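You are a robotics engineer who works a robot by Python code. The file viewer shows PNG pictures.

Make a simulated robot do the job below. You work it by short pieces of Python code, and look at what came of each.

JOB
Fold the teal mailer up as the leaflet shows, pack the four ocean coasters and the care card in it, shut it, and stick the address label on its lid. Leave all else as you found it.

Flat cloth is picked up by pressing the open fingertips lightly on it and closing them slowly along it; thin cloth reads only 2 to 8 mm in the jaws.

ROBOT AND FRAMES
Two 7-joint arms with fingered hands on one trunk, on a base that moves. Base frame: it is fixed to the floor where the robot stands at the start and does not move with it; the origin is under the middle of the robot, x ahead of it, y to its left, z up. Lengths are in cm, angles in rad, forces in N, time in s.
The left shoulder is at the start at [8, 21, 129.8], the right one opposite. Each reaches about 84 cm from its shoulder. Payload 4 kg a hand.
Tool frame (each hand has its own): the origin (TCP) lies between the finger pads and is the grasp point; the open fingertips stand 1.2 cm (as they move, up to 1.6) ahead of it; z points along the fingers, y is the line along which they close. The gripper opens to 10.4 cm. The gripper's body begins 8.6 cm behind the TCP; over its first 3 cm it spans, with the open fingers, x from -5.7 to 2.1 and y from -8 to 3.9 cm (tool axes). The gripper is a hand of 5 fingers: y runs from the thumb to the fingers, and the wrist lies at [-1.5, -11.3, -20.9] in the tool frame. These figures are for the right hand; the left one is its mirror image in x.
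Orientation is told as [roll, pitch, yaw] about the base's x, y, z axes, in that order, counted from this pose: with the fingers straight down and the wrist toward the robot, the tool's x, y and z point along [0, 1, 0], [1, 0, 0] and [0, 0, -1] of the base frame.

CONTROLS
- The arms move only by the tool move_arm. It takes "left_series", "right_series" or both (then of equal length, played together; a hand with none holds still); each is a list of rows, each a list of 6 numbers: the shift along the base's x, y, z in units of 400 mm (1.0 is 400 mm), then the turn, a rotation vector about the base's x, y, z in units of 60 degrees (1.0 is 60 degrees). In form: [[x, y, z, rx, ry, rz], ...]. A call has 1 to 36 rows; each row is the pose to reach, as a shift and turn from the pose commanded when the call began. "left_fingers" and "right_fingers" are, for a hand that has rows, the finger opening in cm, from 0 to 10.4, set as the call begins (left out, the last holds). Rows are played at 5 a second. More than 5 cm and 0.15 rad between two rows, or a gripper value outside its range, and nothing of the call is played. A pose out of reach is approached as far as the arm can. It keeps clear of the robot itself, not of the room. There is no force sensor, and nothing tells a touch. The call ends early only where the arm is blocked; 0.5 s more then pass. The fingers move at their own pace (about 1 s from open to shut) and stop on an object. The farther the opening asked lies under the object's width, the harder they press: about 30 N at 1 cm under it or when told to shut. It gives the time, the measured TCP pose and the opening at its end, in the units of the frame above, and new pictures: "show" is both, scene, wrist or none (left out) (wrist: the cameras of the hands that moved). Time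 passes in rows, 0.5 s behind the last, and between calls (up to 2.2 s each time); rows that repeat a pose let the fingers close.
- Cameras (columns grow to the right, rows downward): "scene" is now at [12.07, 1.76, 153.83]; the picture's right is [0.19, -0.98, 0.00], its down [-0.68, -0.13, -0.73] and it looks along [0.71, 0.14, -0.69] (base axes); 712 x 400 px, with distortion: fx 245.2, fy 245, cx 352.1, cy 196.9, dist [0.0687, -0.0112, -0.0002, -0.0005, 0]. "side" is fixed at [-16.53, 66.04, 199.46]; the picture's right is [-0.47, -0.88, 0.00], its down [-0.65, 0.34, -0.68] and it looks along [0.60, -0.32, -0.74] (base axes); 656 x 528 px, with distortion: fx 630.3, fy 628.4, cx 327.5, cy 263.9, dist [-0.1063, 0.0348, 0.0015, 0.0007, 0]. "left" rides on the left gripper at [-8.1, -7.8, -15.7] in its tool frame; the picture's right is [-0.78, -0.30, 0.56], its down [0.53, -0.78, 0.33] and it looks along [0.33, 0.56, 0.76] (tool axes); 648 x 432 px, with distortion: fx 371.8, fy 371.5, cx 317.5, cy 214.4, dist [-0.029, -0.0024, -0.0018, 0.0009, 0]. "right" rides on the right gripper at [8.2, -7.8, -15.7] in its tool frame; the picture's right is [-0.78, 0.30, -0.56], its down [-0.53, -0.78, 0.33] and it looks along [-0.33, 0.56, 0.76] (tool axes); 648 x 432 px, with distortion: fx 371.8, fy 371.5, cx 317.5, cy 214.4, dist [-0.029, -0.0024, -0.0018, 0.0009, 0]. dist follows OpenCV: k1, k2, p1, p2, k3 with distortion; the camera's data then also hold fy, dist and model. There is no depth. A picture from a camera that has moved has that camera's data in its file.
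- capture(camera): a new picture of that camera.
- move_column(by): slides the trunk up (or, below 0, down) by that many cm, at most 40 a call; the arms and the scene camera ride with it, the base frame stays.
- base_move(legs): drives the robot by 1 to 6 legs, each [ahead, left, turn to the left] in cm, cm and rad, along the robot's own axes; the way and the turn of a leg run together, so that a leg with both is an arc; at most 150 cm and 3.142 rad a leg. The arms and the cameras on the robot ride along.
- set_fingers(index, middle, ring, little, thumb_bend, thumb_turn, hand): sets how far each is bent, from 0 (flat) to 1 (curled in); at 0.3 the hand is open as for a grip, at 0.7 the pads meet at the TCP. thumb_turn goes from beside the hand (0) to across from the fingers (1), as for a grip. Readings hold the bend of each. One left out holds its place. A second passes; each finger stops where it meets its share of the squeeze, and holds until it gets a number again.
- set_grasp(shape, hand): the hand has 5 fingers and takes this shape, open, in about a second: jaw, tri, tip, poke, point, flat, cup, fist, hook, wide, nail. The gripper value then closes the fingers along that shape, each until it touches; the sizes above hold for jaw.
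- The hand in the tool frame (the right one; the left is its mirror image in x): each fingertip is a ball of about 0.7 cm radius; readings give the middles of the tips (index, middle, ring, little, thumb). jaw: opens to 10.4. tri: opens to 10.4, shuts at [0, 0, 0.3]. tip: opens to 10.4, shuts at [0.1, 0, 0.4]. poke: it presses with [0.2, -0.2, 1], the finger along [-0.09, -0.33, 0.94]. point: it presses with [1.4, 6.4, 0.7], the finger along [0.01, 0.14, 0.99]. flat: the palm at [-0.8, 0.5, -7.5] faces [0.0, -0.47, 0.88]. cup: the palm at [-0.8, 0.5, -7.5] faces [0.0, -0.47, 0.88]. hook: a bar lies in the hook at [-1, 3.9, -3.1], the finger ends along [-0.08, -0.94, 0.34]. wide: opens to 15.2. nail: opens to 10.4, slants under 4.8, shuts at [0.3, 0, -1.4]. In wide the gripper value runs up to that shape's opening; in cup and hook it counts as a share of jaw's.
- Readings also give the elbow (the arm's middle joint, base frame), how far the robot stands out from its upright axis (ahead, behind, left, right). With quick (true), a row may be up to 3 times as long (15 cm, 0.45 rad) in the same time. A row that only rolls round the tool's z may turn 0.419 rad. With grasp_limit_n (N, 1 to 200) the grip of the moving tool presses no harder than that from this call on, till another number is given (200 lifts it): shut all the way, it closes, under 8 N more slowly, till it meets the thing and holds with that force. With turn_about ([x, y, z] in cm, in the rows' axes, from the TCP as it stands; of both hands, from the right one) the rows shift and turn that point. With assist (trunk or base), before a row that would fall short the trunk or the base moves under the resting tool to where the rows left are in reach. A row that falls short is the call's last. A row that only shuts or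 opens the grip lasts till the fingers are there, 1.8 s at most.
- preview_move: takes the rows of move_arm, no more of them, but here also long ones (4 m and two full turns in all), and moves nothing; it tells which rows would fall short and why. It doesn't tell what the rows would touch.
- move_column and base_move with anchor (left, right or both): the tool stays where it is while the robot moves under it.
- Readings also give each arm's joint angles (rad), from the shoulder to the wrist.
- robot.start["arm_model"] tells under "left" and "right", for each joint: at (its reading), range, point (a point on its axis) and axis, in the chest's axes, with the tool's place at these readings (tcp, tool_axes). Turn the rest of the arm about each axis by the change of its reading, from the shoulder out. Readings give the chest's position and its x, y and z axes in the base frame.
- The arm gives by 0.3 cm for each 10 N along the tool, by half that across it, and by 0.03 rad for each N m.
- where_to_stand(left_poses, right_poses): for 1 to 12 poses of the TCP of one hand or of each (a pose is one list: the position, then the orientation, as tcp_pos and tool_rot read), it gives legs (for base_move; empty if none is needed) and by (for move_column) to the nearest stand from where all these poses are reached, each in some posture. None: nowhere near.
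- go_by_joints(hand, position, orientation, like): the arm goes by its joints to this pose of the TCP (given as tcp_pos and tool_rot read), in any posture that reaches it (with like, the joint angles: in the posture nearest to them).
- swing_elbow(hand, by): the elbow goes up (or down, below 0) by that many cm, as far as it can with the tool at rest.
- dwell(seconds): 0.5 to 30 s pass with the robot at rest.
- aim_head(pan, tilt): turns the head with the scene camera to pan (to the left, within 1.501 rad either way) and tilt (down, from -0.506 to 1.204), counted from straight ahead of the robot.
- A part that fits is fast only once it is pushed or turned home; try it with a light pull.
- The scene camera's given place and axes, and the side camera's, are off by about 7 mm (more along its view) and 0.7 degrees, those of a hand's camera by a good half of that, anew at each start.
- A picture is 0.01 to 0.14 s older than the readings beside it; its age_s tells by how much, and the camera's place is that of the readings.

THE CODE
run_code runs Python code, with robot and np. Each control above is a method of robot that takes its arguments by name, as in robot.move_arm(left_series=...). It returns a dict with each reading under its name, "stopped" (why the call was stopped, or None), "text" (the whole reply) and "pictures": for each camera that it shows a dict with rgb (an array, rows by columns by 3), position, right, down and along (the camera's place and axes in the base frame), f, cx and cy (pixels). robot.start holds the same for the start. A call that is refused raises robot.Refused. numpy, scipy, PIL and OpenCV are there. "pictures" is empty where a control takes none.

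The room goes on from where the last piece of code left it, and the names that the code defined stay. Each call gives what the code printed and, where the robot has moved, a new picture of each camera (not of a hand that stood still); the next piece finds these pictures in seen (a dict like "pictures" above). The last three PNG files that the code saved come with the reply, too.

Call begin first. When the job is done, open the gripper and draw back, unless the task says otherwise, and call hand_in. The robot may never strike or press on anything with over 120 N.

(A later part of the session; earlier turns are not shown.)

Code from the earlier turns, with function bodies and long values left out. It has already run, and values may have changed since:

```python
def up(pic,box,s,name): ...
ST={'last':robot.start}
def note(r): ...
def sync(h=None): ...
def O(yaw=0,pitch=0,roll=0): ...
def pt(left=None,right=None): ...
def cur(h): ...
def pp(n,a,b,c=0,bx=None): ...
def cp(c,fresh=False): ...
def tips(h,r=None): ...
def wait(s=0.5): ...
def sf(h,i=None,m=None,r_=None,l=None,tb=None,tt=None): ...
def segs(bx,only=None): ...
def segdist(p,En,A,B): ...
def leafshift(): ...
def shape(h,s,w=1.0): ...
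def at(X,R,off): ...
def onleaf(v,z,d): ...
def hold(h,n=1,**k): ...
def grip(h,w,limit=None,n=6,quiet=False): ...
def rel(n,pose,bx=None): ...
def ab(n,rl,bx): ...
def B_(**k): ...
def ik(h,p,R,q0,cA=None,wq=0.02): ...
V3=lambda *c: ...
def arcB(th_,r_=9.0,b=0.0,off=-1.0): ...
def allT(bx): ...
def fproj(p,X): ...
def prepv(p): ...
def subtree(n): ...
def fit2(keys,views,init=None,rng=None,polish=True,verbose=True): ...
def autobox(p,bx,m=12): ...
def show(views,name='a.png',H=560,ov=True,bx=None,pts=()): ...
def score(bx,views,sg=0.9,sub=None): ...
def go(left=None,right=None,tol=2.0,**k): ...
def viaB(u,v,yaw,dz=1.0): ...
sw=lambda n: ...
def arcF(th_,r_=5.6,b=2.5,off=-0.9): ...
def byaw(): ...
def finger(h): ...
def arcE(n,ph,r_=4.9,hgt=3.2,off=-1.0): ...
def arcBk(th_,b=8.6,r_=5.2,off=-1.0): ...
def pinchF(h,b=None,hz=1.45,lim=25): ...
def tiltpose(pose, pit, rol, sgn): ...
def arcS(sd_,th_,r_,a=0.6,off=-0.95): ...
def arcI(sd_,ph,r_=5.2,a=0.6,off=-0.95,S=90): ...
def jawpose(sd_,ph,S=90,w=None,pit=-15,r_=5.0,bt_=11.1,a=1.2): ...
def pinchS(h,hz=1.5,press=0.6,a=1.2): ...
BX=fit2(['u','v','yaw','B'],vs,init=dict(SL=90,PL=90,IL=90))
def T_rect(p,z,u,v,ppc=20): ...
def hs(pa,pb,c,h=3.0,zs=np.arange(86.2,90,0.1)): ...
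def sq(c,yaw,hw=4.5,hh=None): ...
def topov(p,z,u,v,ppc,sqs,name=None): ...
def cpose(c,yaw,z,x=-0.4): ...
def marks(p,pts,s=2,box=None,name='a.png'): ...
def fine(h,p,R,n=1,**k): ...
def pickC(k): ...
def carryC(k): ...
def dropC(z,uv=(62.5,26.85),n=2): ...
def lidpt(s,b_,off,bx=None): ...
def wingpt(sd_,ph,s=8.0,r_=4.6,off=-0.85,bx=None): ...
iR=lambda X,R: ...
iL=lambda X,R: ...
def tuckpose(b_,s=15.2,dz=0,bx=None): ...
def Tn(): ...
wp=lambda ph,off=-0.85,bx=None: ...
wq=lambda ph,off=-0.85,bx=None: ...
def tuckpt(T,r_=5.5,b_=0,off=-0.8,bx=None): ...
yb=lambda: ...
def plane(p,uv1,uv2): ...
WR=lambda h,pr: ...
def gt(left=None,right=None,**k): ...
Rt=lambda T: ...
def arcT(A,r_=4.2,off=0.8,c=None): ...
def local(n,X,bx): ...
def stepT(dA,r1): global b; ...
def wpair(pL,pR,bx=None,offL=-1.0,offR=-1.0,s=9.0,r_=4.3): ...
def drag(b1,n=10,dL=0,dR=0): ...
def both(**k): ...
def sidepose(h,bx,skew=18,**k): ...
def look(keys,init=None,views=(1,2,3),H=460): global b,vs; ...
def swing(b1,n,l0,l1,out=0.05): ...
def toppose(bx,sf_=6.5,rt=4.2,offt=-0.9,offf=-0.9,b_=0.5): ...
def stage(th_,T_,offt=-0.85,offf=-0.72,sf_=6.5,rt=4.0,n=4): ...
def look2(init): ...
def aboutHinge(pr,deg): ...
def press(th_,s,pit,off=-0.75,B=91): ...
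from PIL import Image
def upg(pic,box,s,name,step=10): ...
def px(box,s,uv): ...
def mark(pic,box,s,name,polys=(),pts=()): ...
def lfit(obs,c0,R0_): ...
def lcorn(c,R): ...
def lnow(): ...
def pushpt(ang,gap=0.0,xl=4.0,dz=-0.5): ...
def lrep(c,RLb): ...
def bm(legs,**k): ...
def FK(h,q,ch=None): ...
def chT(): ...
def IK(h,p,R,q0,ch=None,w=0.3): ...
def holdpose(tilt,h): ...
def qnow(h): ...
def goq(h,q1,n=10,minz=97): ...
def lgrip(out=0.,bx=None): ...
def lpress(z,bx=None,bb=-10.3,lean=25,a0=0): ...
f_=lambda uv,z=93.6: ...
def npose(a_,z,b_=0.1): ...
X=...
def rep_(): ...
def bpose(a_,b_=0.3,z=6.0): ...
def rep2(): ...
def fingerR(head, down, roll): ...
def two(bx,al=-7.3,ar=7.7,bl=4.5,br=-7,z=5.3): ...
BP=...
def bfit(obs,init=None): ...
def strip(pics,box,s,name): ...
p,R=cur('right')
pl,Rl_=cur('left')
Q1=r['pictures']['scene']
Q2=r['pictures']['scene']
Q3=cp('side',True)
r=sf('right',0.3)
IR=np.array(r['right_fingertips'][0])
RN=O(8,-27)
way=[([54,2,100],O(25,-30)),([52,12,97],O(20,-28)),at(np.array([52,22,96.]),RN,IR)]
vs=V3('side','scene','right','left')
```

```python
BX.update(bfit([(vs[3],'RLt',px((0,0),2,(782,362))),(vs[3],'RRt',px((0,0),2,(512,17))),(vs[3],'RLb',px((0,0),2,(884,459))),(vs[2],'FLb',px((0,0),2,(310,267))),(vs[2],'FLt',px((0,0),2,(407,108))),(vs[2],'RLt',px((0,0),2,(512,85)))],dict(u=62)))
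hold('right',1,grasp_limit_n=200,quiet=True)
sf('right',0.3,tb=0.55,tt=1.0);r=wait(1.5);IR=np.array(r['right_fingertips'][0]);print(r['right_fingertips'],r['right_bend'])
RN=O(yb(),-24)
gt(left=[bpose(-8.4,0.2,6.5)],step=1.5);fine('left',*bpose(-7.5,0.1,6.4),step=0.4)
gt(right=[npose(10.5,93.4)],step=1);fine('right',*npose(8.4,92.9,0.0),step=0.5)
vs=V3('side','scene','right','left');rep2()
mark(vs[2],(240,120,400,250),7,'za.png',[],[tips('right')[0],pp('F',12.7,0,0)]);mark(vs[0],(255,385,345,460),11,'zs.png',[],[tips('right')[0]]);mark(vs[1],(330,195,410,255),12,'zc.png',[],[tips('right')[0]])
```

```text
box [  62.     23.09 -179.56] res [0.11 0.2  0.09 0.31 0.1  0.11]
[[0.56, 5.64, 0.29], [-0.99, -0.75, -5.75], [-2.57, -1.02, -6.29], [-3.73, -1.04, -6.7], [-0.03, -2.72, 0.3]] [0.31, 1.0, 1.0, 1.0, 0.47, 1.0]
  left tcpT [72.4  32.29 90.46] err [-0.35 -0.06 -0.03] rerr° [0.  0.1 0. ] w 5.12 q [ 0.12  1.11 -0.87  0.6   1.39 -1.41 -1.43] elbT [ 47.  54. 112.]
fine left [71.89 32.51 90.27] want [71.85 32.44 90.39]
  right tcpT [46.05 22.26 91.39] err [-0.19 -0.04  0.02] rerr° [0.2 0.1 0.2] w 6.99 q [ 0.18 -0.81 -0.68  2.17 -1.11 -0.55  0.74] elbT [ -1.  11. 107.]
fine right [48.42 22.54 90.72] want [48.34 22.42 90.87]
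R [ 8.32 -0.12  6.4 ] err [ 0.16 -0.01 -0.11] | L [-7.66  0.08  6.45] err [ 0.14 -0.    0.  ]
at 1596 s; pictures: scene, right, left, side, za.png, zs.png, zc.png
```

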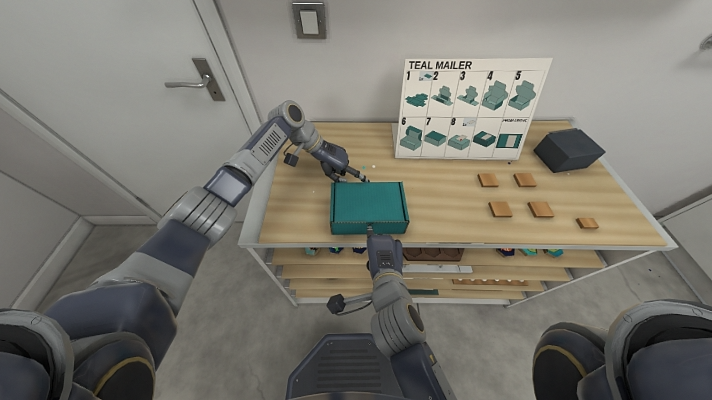

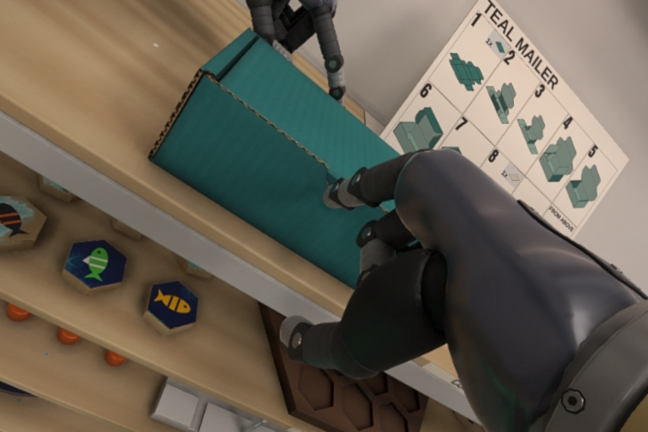

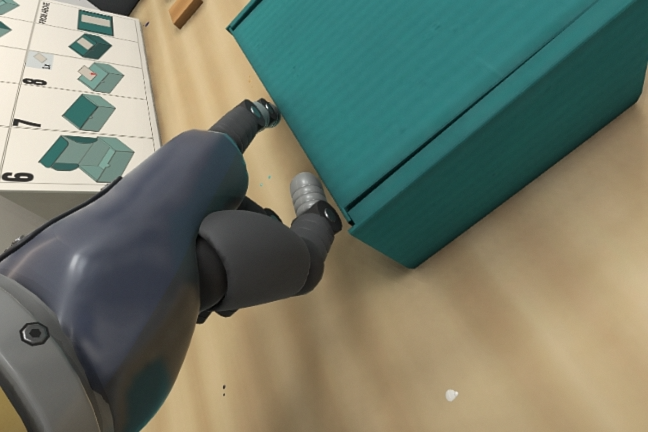

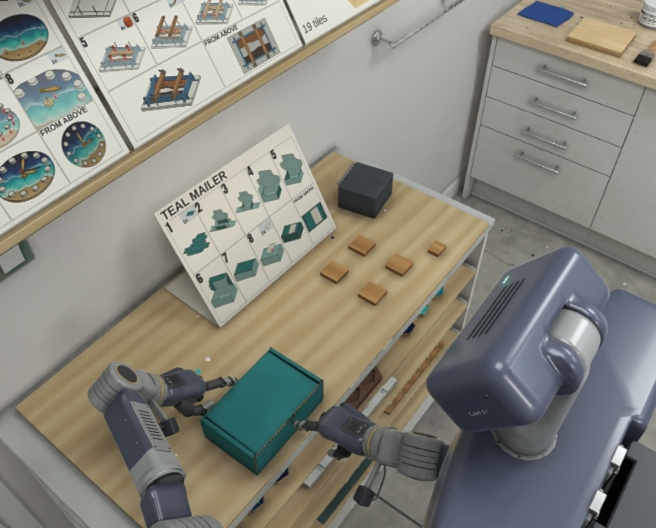

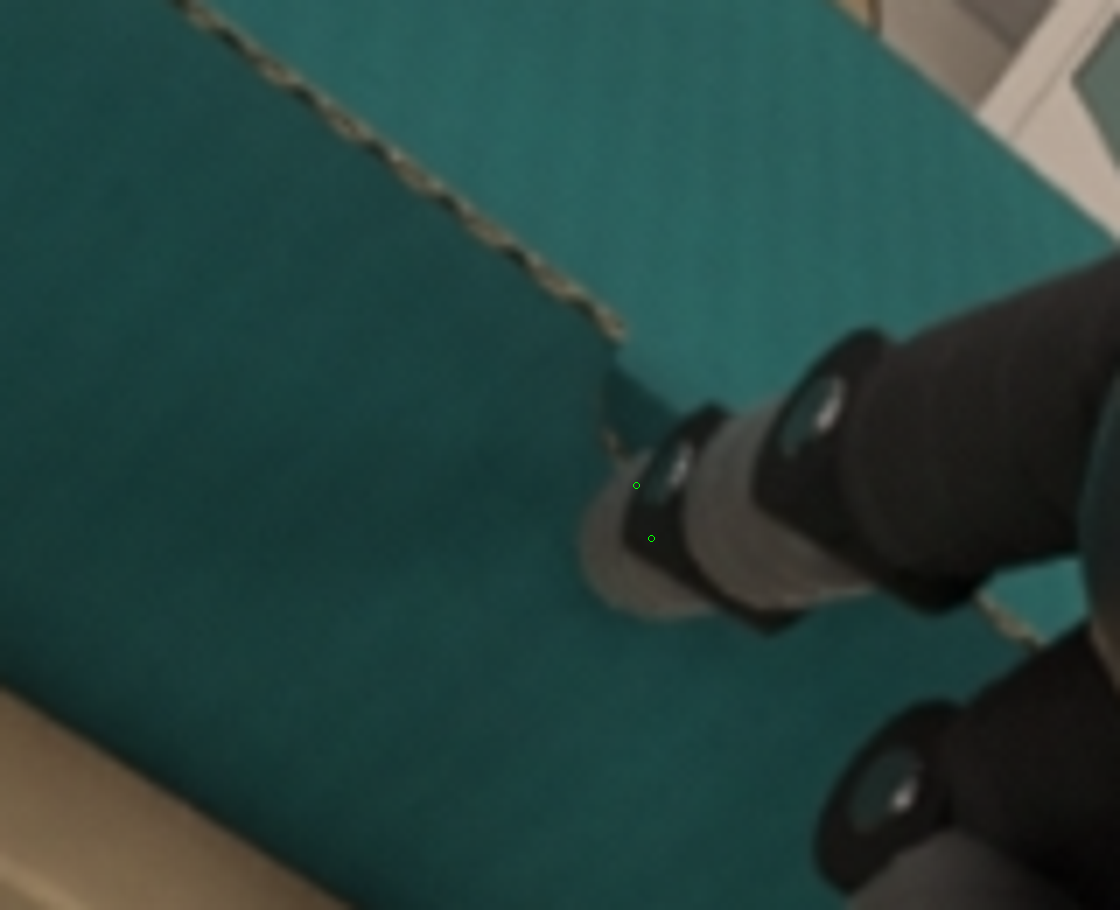

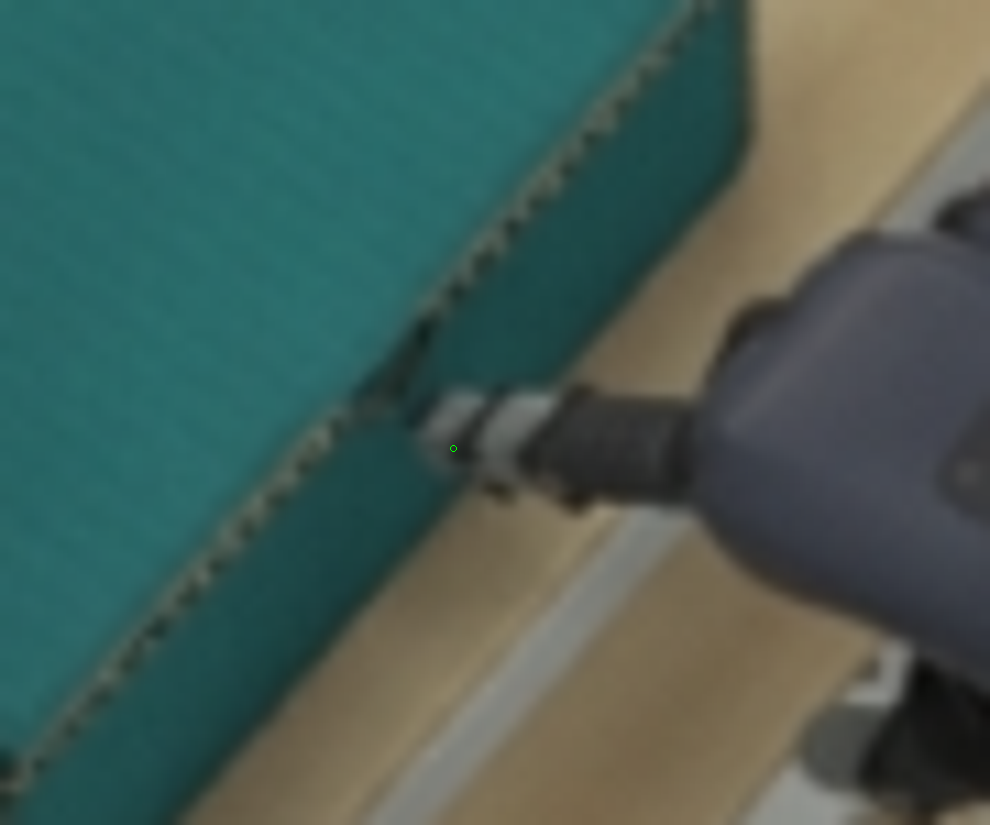

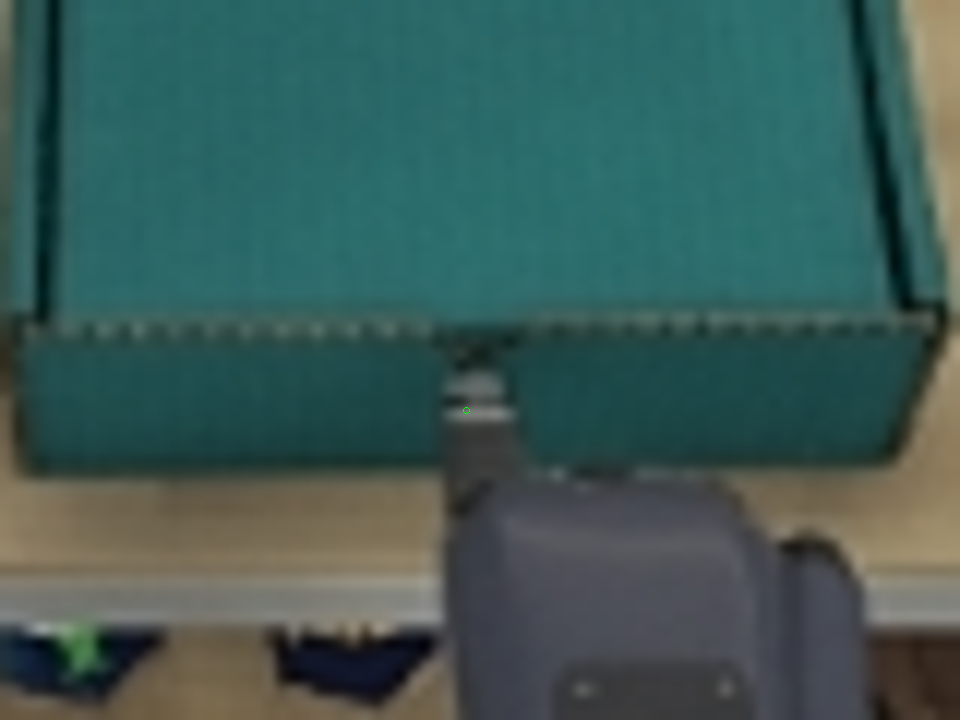

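```python
for al,ar in ((-7.25,7.7),(-7.1,7.4),(-7.0,7.1),(-6.9,6.85)):
    gt(left=[bpose(al,0.1,6.3)],right=[npose(ar,92.85,0.05)],step=0.15,quiet=True);rep2()
SQ=[V3('right','side','scene')]
for dz in (0.35,0.8):
    gt(right=[npose(6.85,92.85+dz,0.05)],step=0.1,quiet=True);rep2();SQ.append(V3('right','side','scene'))
strip([x[0] for x in SQ],(130,10,400,230),2.4,'za.png');strip([x[1] for x in SQ],(190,335,340,480),4.3,'zs.png');strip([x[0] for x in SQ],(290,140,370,220),8,'zb.png')
```

```text
R [7.77 0.11 6.47] err [ 0.07  0.06 -0.02] | L [-7.28  0.22  6.5 ] err [ 0.05 -0.04  0.  ]
R [ 7.65 -0.09  6.45] err [ 0.24 -0.13 -0.05] | L [-7.01  0.39  6.91] err [ 0.16 -0.06  0.09]
R [ 7.55 -0.06  6.3 ] err [ 0.05 -0.19  0.15] | L [-7.1  -0.06  6.26] err [-0.01 -0.13 -0.07]
R [7.27 0.02 6.25] err [ 0.37 -0.02 -0.04] | L [-7.19  0.31  6.69] err [-0.09 -0.08 -0.04]
R [7.52 0.09 6.38] err [ 0.19  0.09 -0.  ] | L [-7.05  0.27  6.41] err [ 0.09 -0.04 -0.07]
R [7.43 0.06 6.73] err [ 0.1   0.05 -0.09] | L [-7.31 -0.09  6.22] err [-0.04 -0.08  0.08]
at 1603 s; pictures: scene, right, left, side, za.png, zs.png, zb.png
```

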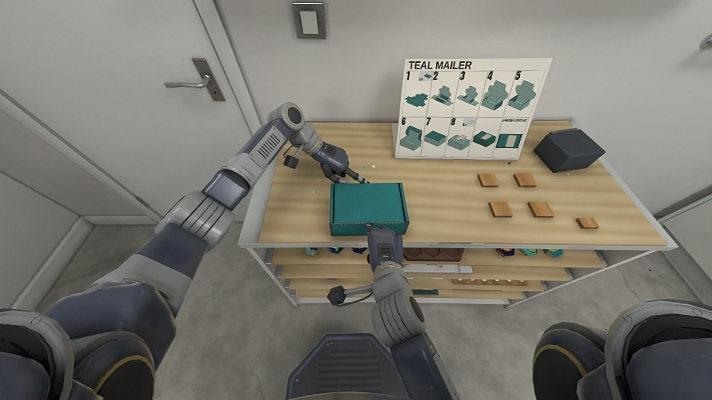

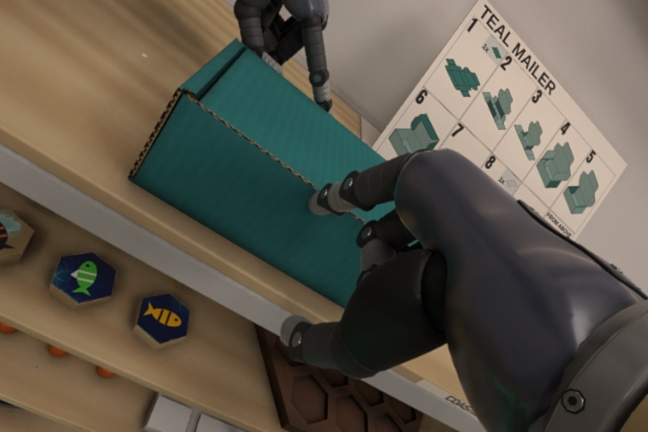

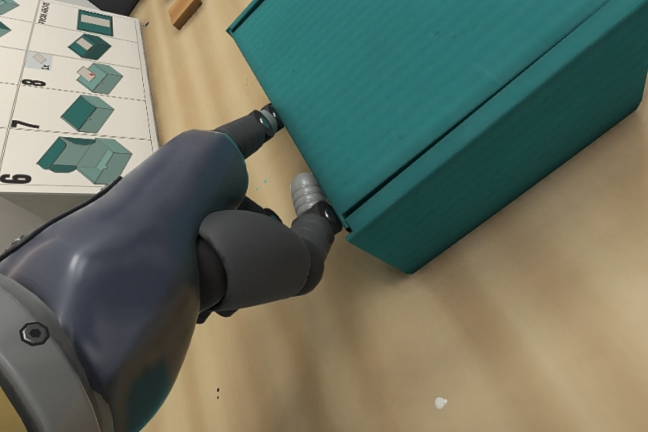

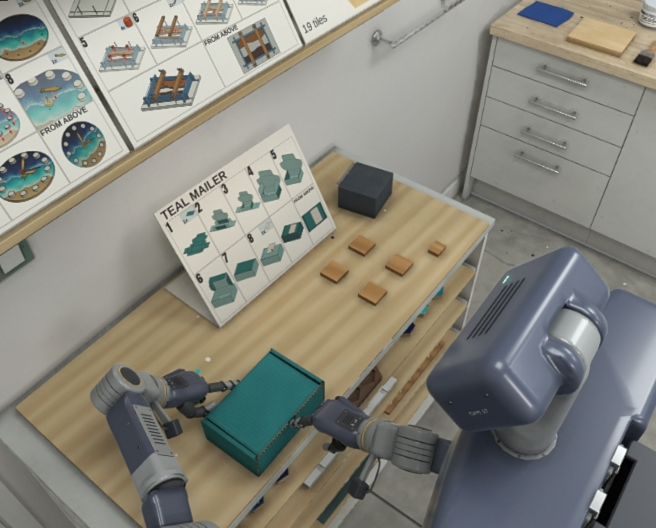

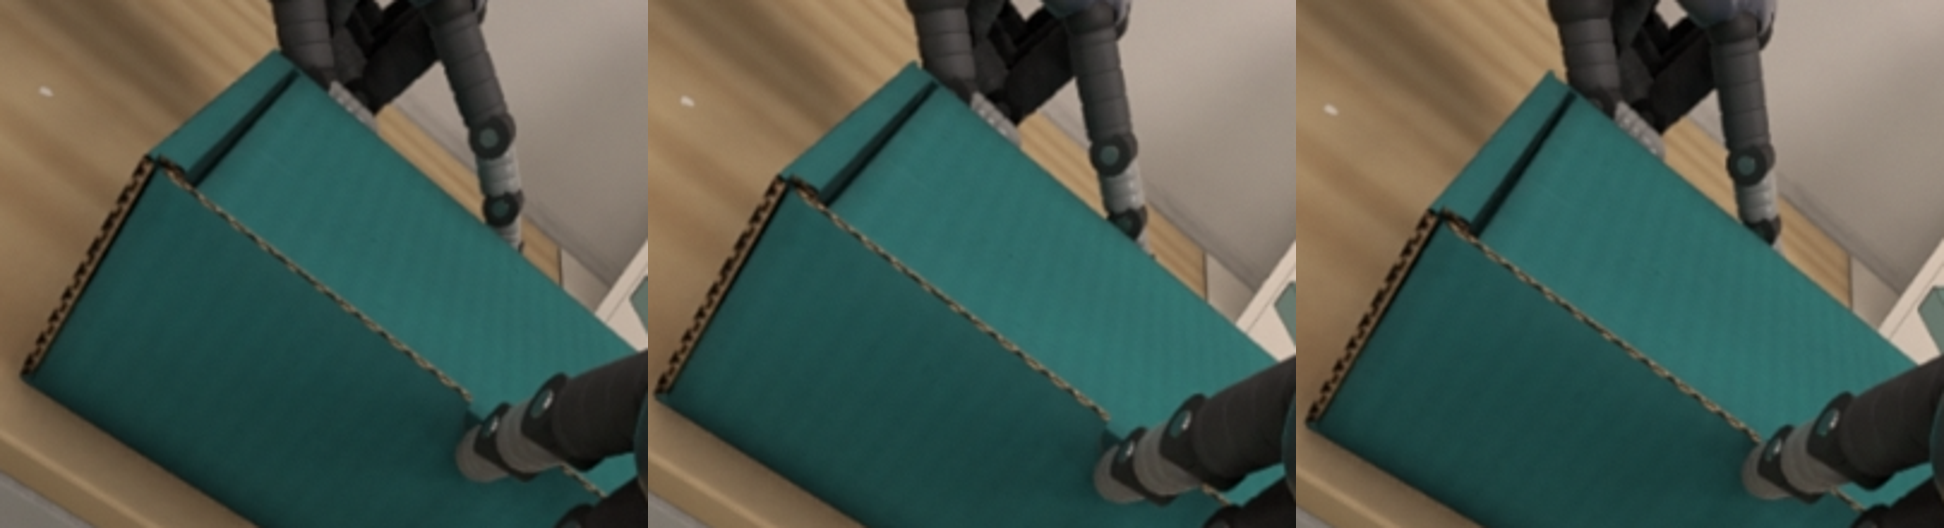

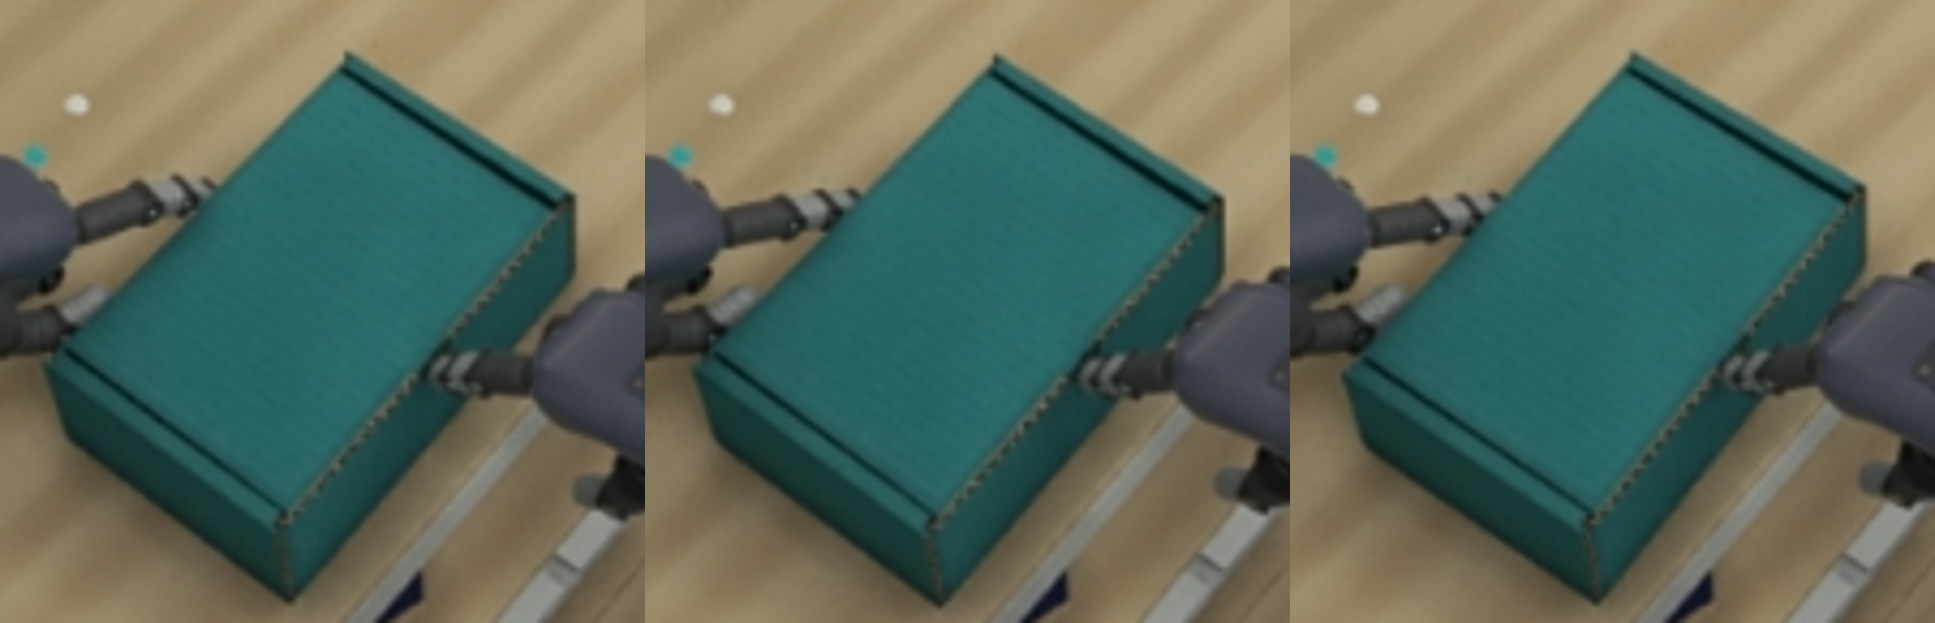

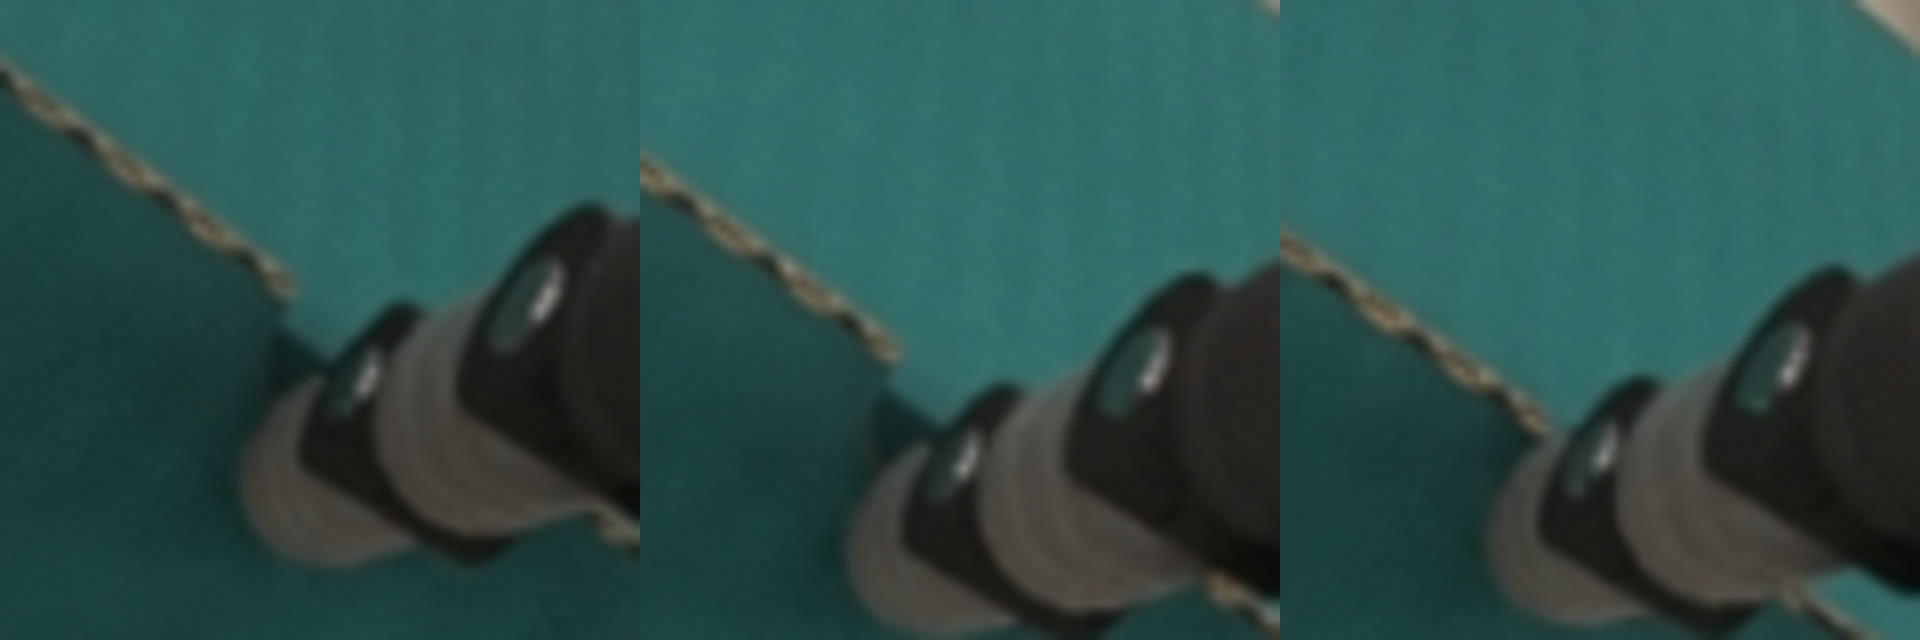

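```python
SQ=[SQ[-1]]
for dz in (1.15,1.6):
    gt(right=[npose(6.8,92.85+dz,0.05)],step=0.1,quiet=True);rep2();SQ.append(V3('right','side','scene'))
strip([x[0] for x in SQ],(110,20,380,240),2.4,'za.png');strip([x[1] for x in SQ],(190,335,340,480),4.3,'zs.png');strip([x[0] for x in SQ],(280,150,360,230),8,'zb.png')
```

```text
R [ 6.64 -0.38  7.59] err [ 0.11  0.01 -0.2 ] | L [-6.18  0.57  7.09] err [0.17 0.04 0.08]
R [6.7  0.1  8.17] err [ 0.12  0.01 -0.  ] | L [-6.91  0.1   6.49] err [0.14 0.04 0.11]
at 1606 s; pictures: scene, right, side, za.png, zs.png, zb.png
```

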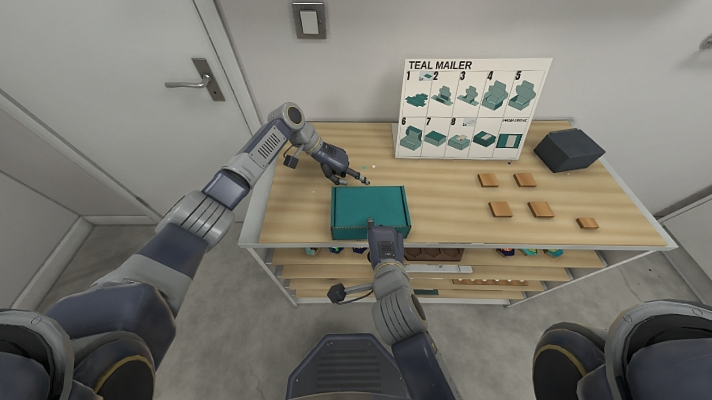

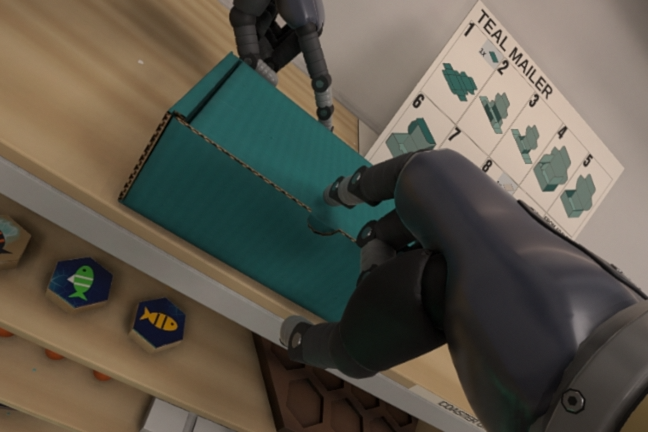

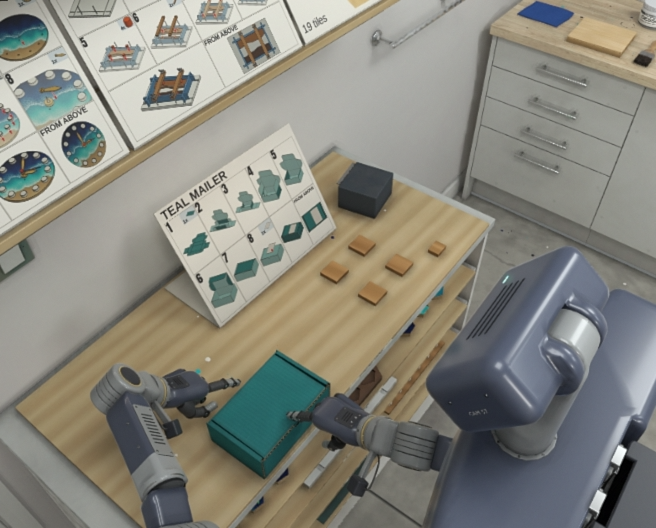

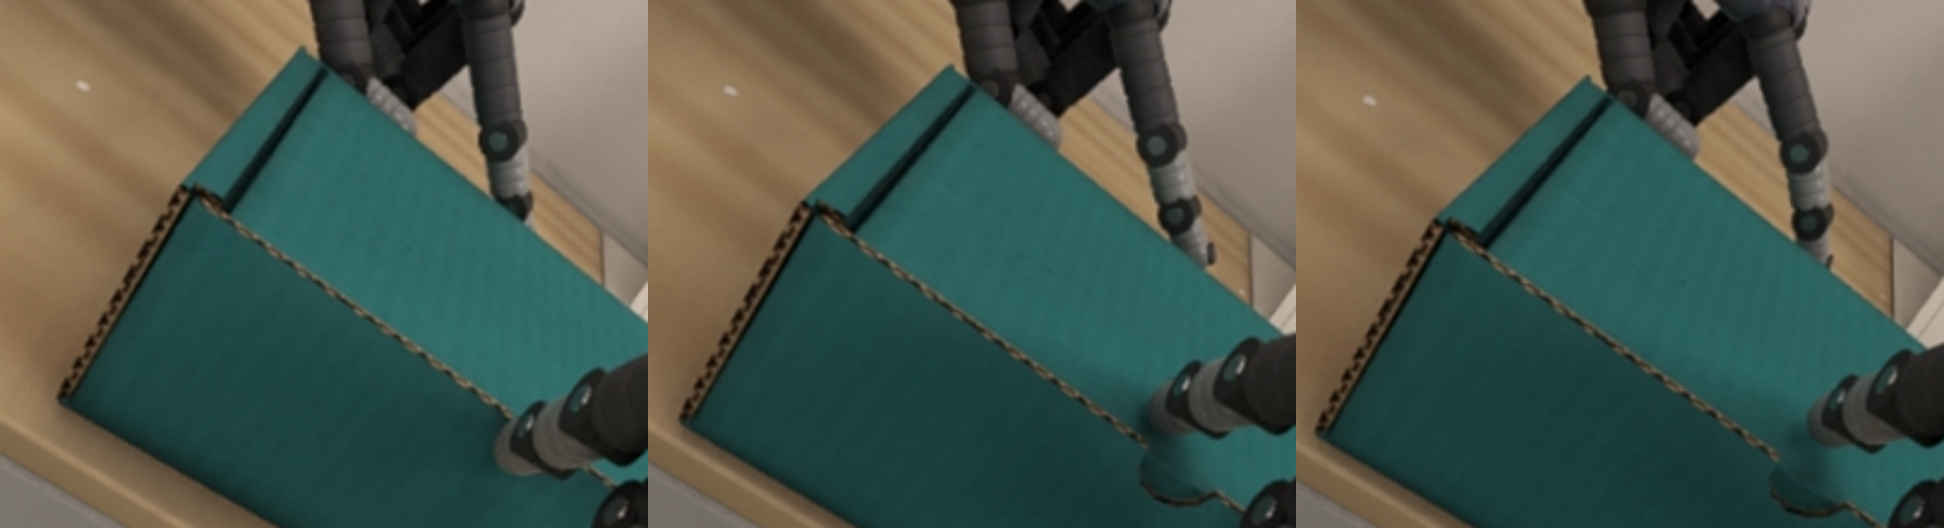

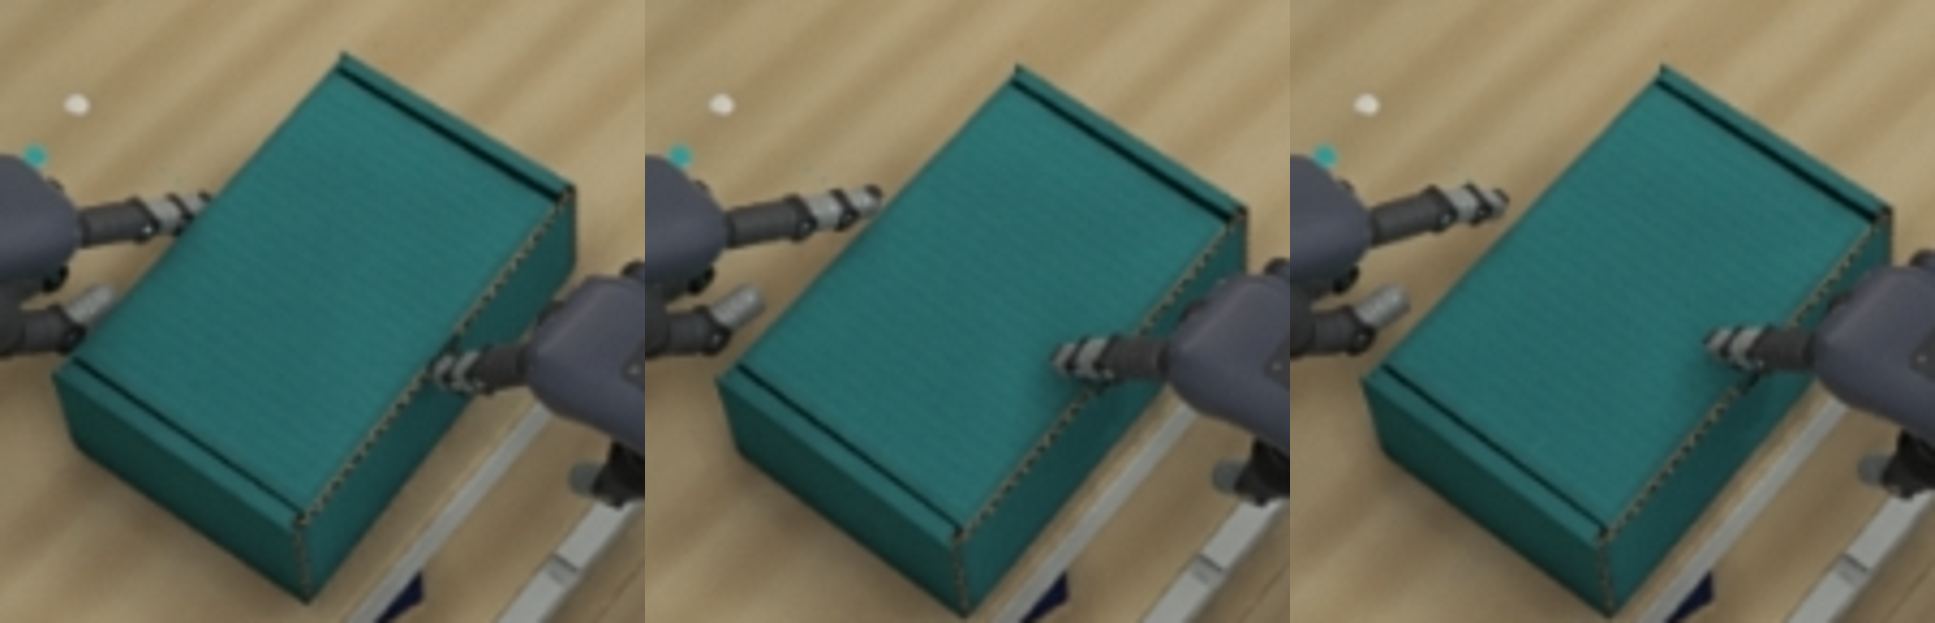

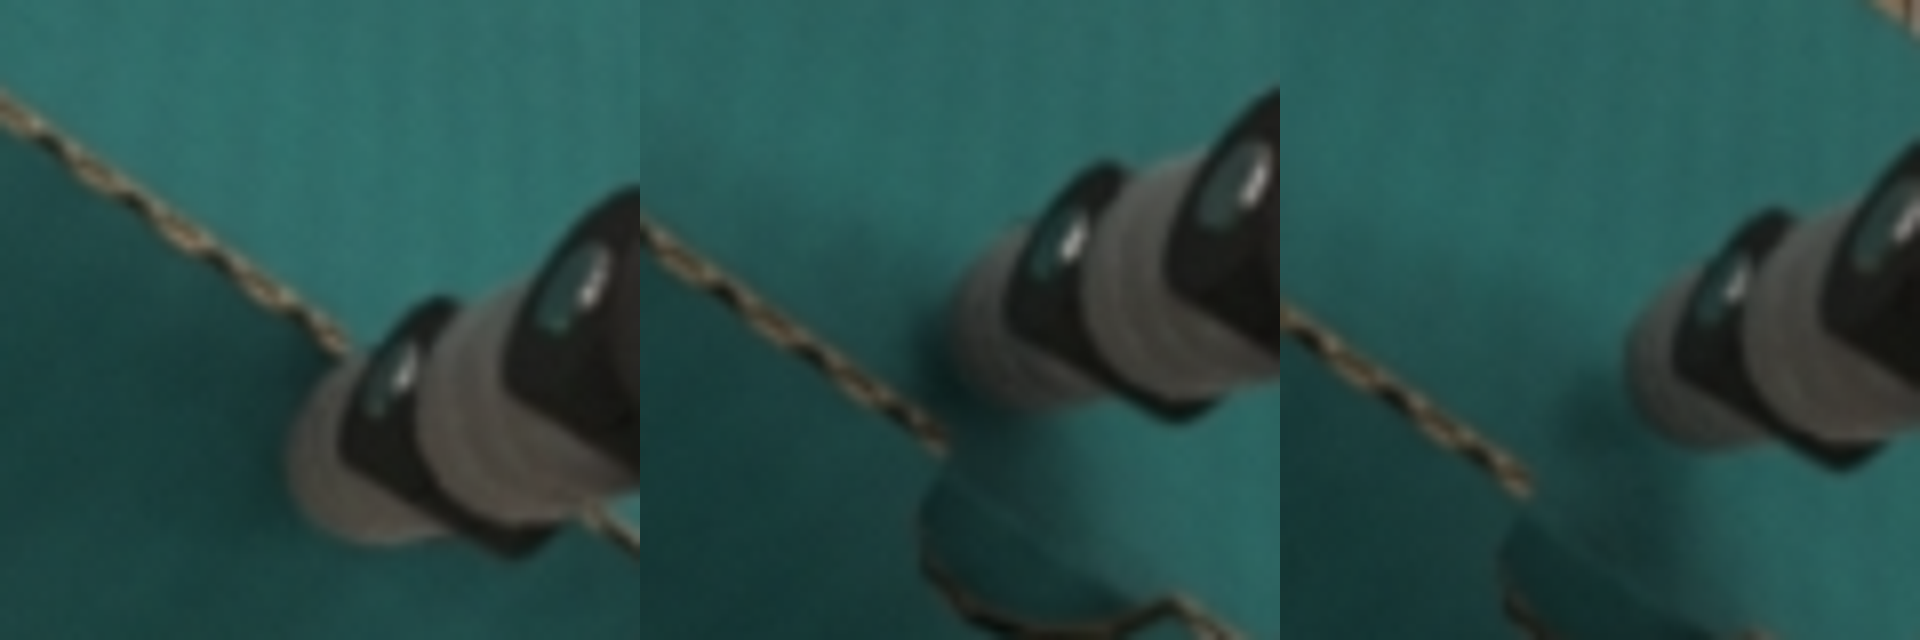

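```python
import linecache, inspect
vs=V3('side','scene','right','left')
for p in vs: Image.fromarray(p['rgb']).save('c_%s.png'%p['cam'])
Image.fromarray(np.vstack([np.hstack([vs[2]['rgb'],vs[3]['rgb']])])).save('a.png')
Image.fromarray(vs[0]['rgb']).resize((1312,1056),Image.BICUBIC).save('b.png')
Image.fromarray(vs[1]['rgb']).resize((1424,800),Image.BICUBIC).save('c.png')
print(tips('right'),tips('left'))
print(BP)
```

```text
[[55.3  22.94 94.52]
 [46.81 21.34 97.37]
 [46.36 19.75 97.75]
 [46.19 18.59 98.11]
 [47.36 22.39 90.96]] [[68.92 23.04 92.84]
 [72.12 33.01 96.1 ]
 [73.77 33.13 96.65]
 [74.9  33.05 97.1 ]
 [68.95 29.64 93.04]]
{'RLt': (-6.75, -10.3, 7.3), 'RRt': (-6.75, 10.3, 7.3), 'FLt': (6.85, -10.3, 7.3), 'FRt': (6.85, 10.3, 7.3), 'FLb': (6.85, -10.3, -0.15), 'FRb': (6.85, 10.3, -0.15), 'RLb': (-6.75, -10.3, -0.15), 'RRb': (-6.75, 10.3, -0.15)}
at 1606 s; pictures: a.png, b.png, c.png
```

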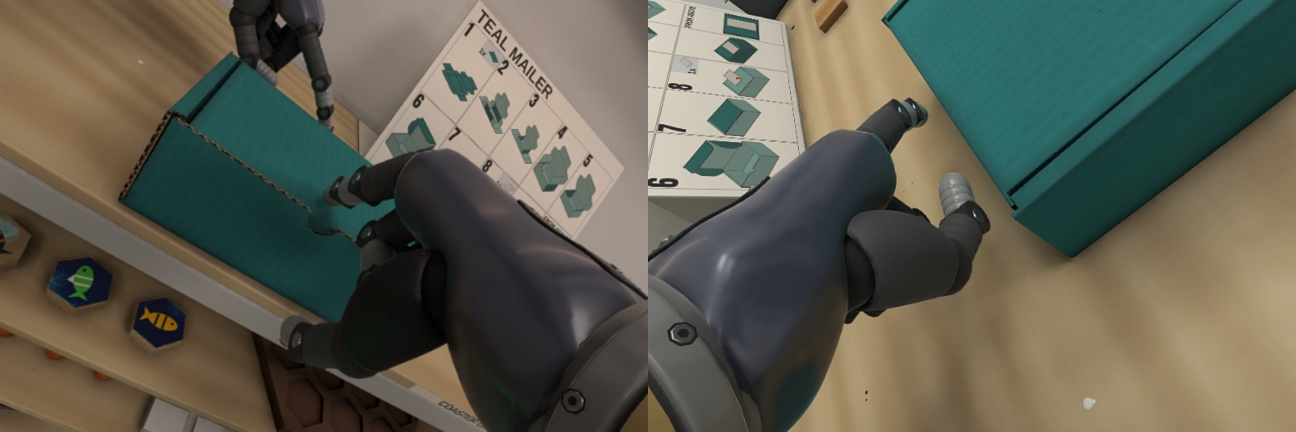

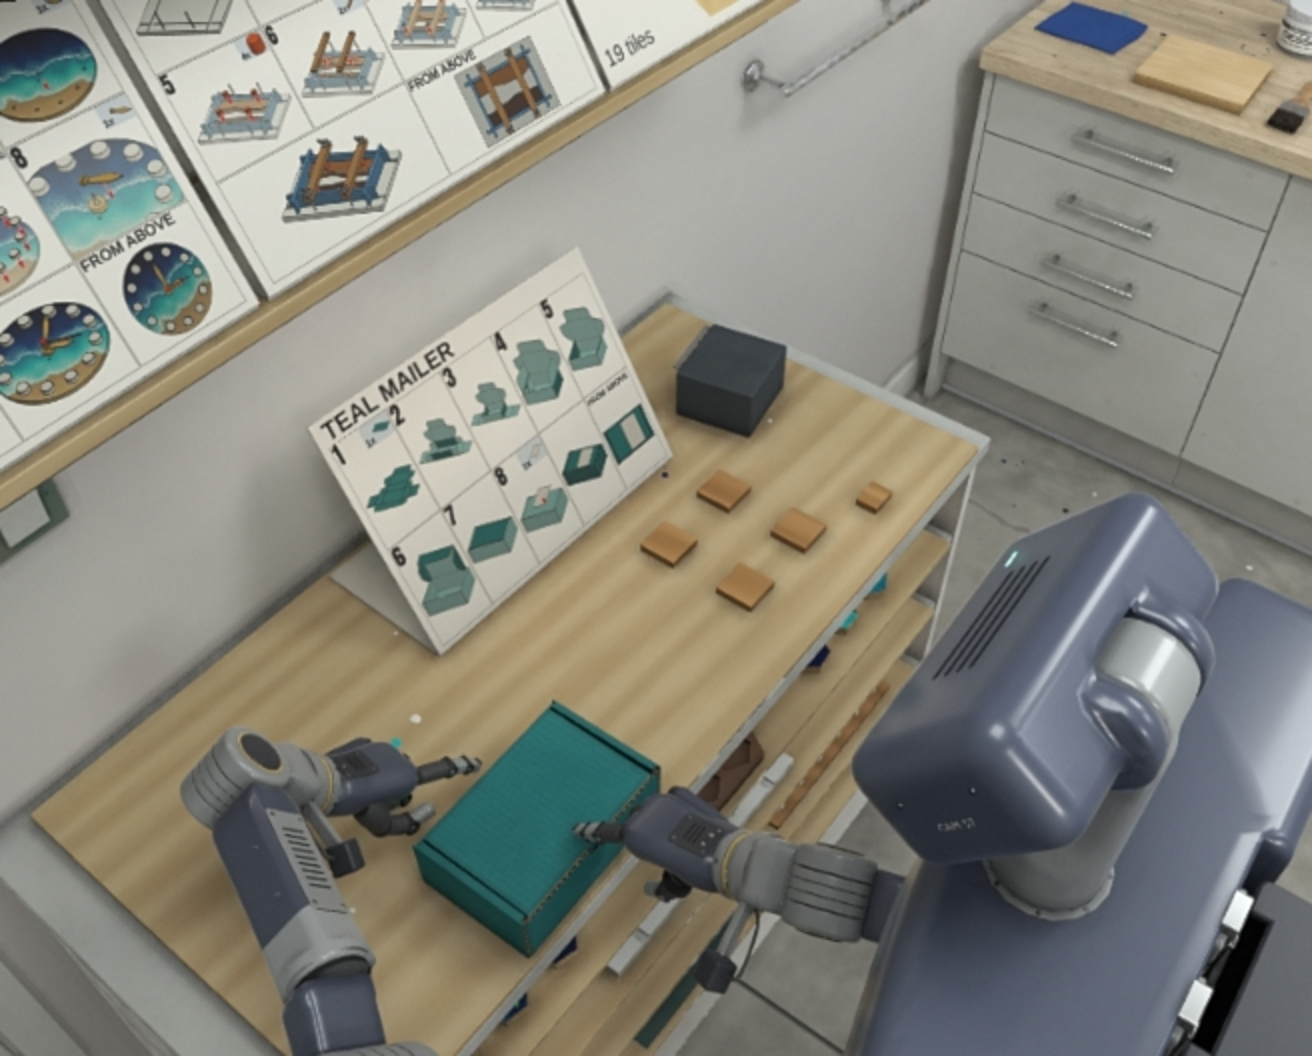

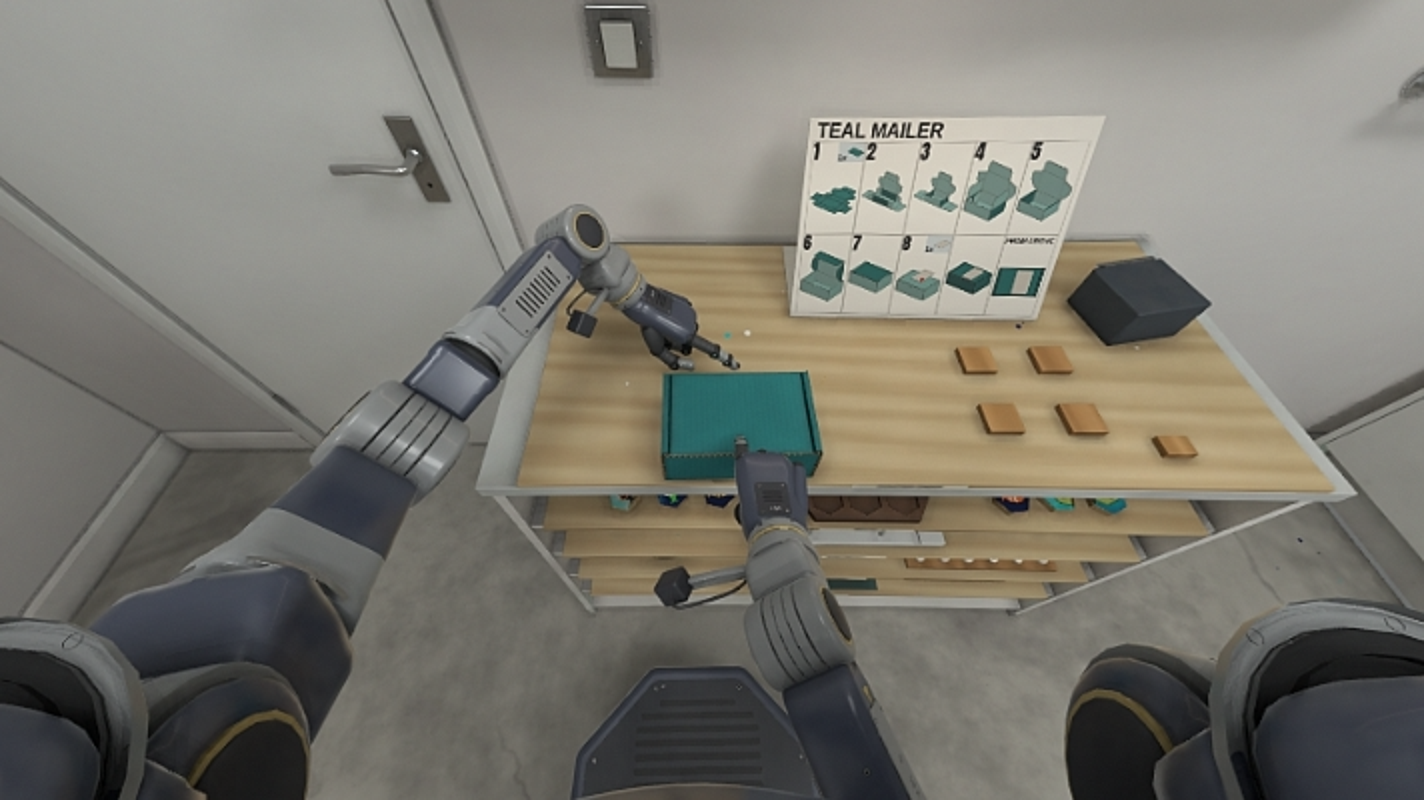

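```python
side,sc,rt,lf=vs
f=bfit([(side,'RRt',(555/2,702/2)),(side,'RLt',(416/2,849/2)),(side,'FLb',(528/2,953/2)),(side,'FLt',(526/2,921/2)),(side,'FRt',(659/2,767/2)),
 (sc,'RLt',(664/2,375/2)),(sc,'RRt',(807/2,372/2)),(sc,'FLt',(662/2,456/2)),(sc,'FRt',(822/2,453/2)),(rt,'FLb',(119,202)),(rt,'FLt',(169,110)),(rt,'RLt',(231,53)),(lf,'RLb',(1071-648,256))])
BX.update(f)
print(cur('right')[0],cur('left')[0],IR)
print(tips('right'))
print(ST['last'].keys())
```

```text
box [  60.39   22.68 -179.44] res [0.32 0.51 0.71 0.34 0.19 0.38 0.27 0.12 0.15 0.22 0.19 0.34 0.13]
[49.94 22.39 92.42] [71.25 32.43 90.29] [0.56 5.64 0.29]
[[55.3  22.94 94.52]
 [46.81 21.34 97.37]
 [46.36 19.75 97.75]
 [46.19 18.59 98.11]
 [47.36 22.39 90.96]]
dict_keys(['stopped', 'text', 'time_s', 'left_tcp_pos', 'left_tool_rot', 'left_gripper_width', 'left_shape', 'left_bend', 'left_fingertips', 'left_joint angles', 'left_elbow', 'right_tcp_pos', 'right_tool_rot', 'right_gripper_width', 'right_shape', 'right_bend', 'right_fingertips', 'right_joint angles', 'right_elbow', "right joints allow a turn about the tool's z of", 'trunk travel left (down, up)', 'robot x, y, heading', 'stands out', 'chest position', 'chest axes', 'head pan, tilt', 'pictures'])
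at 1606 s; pictures: none, as the robot has not moved
```

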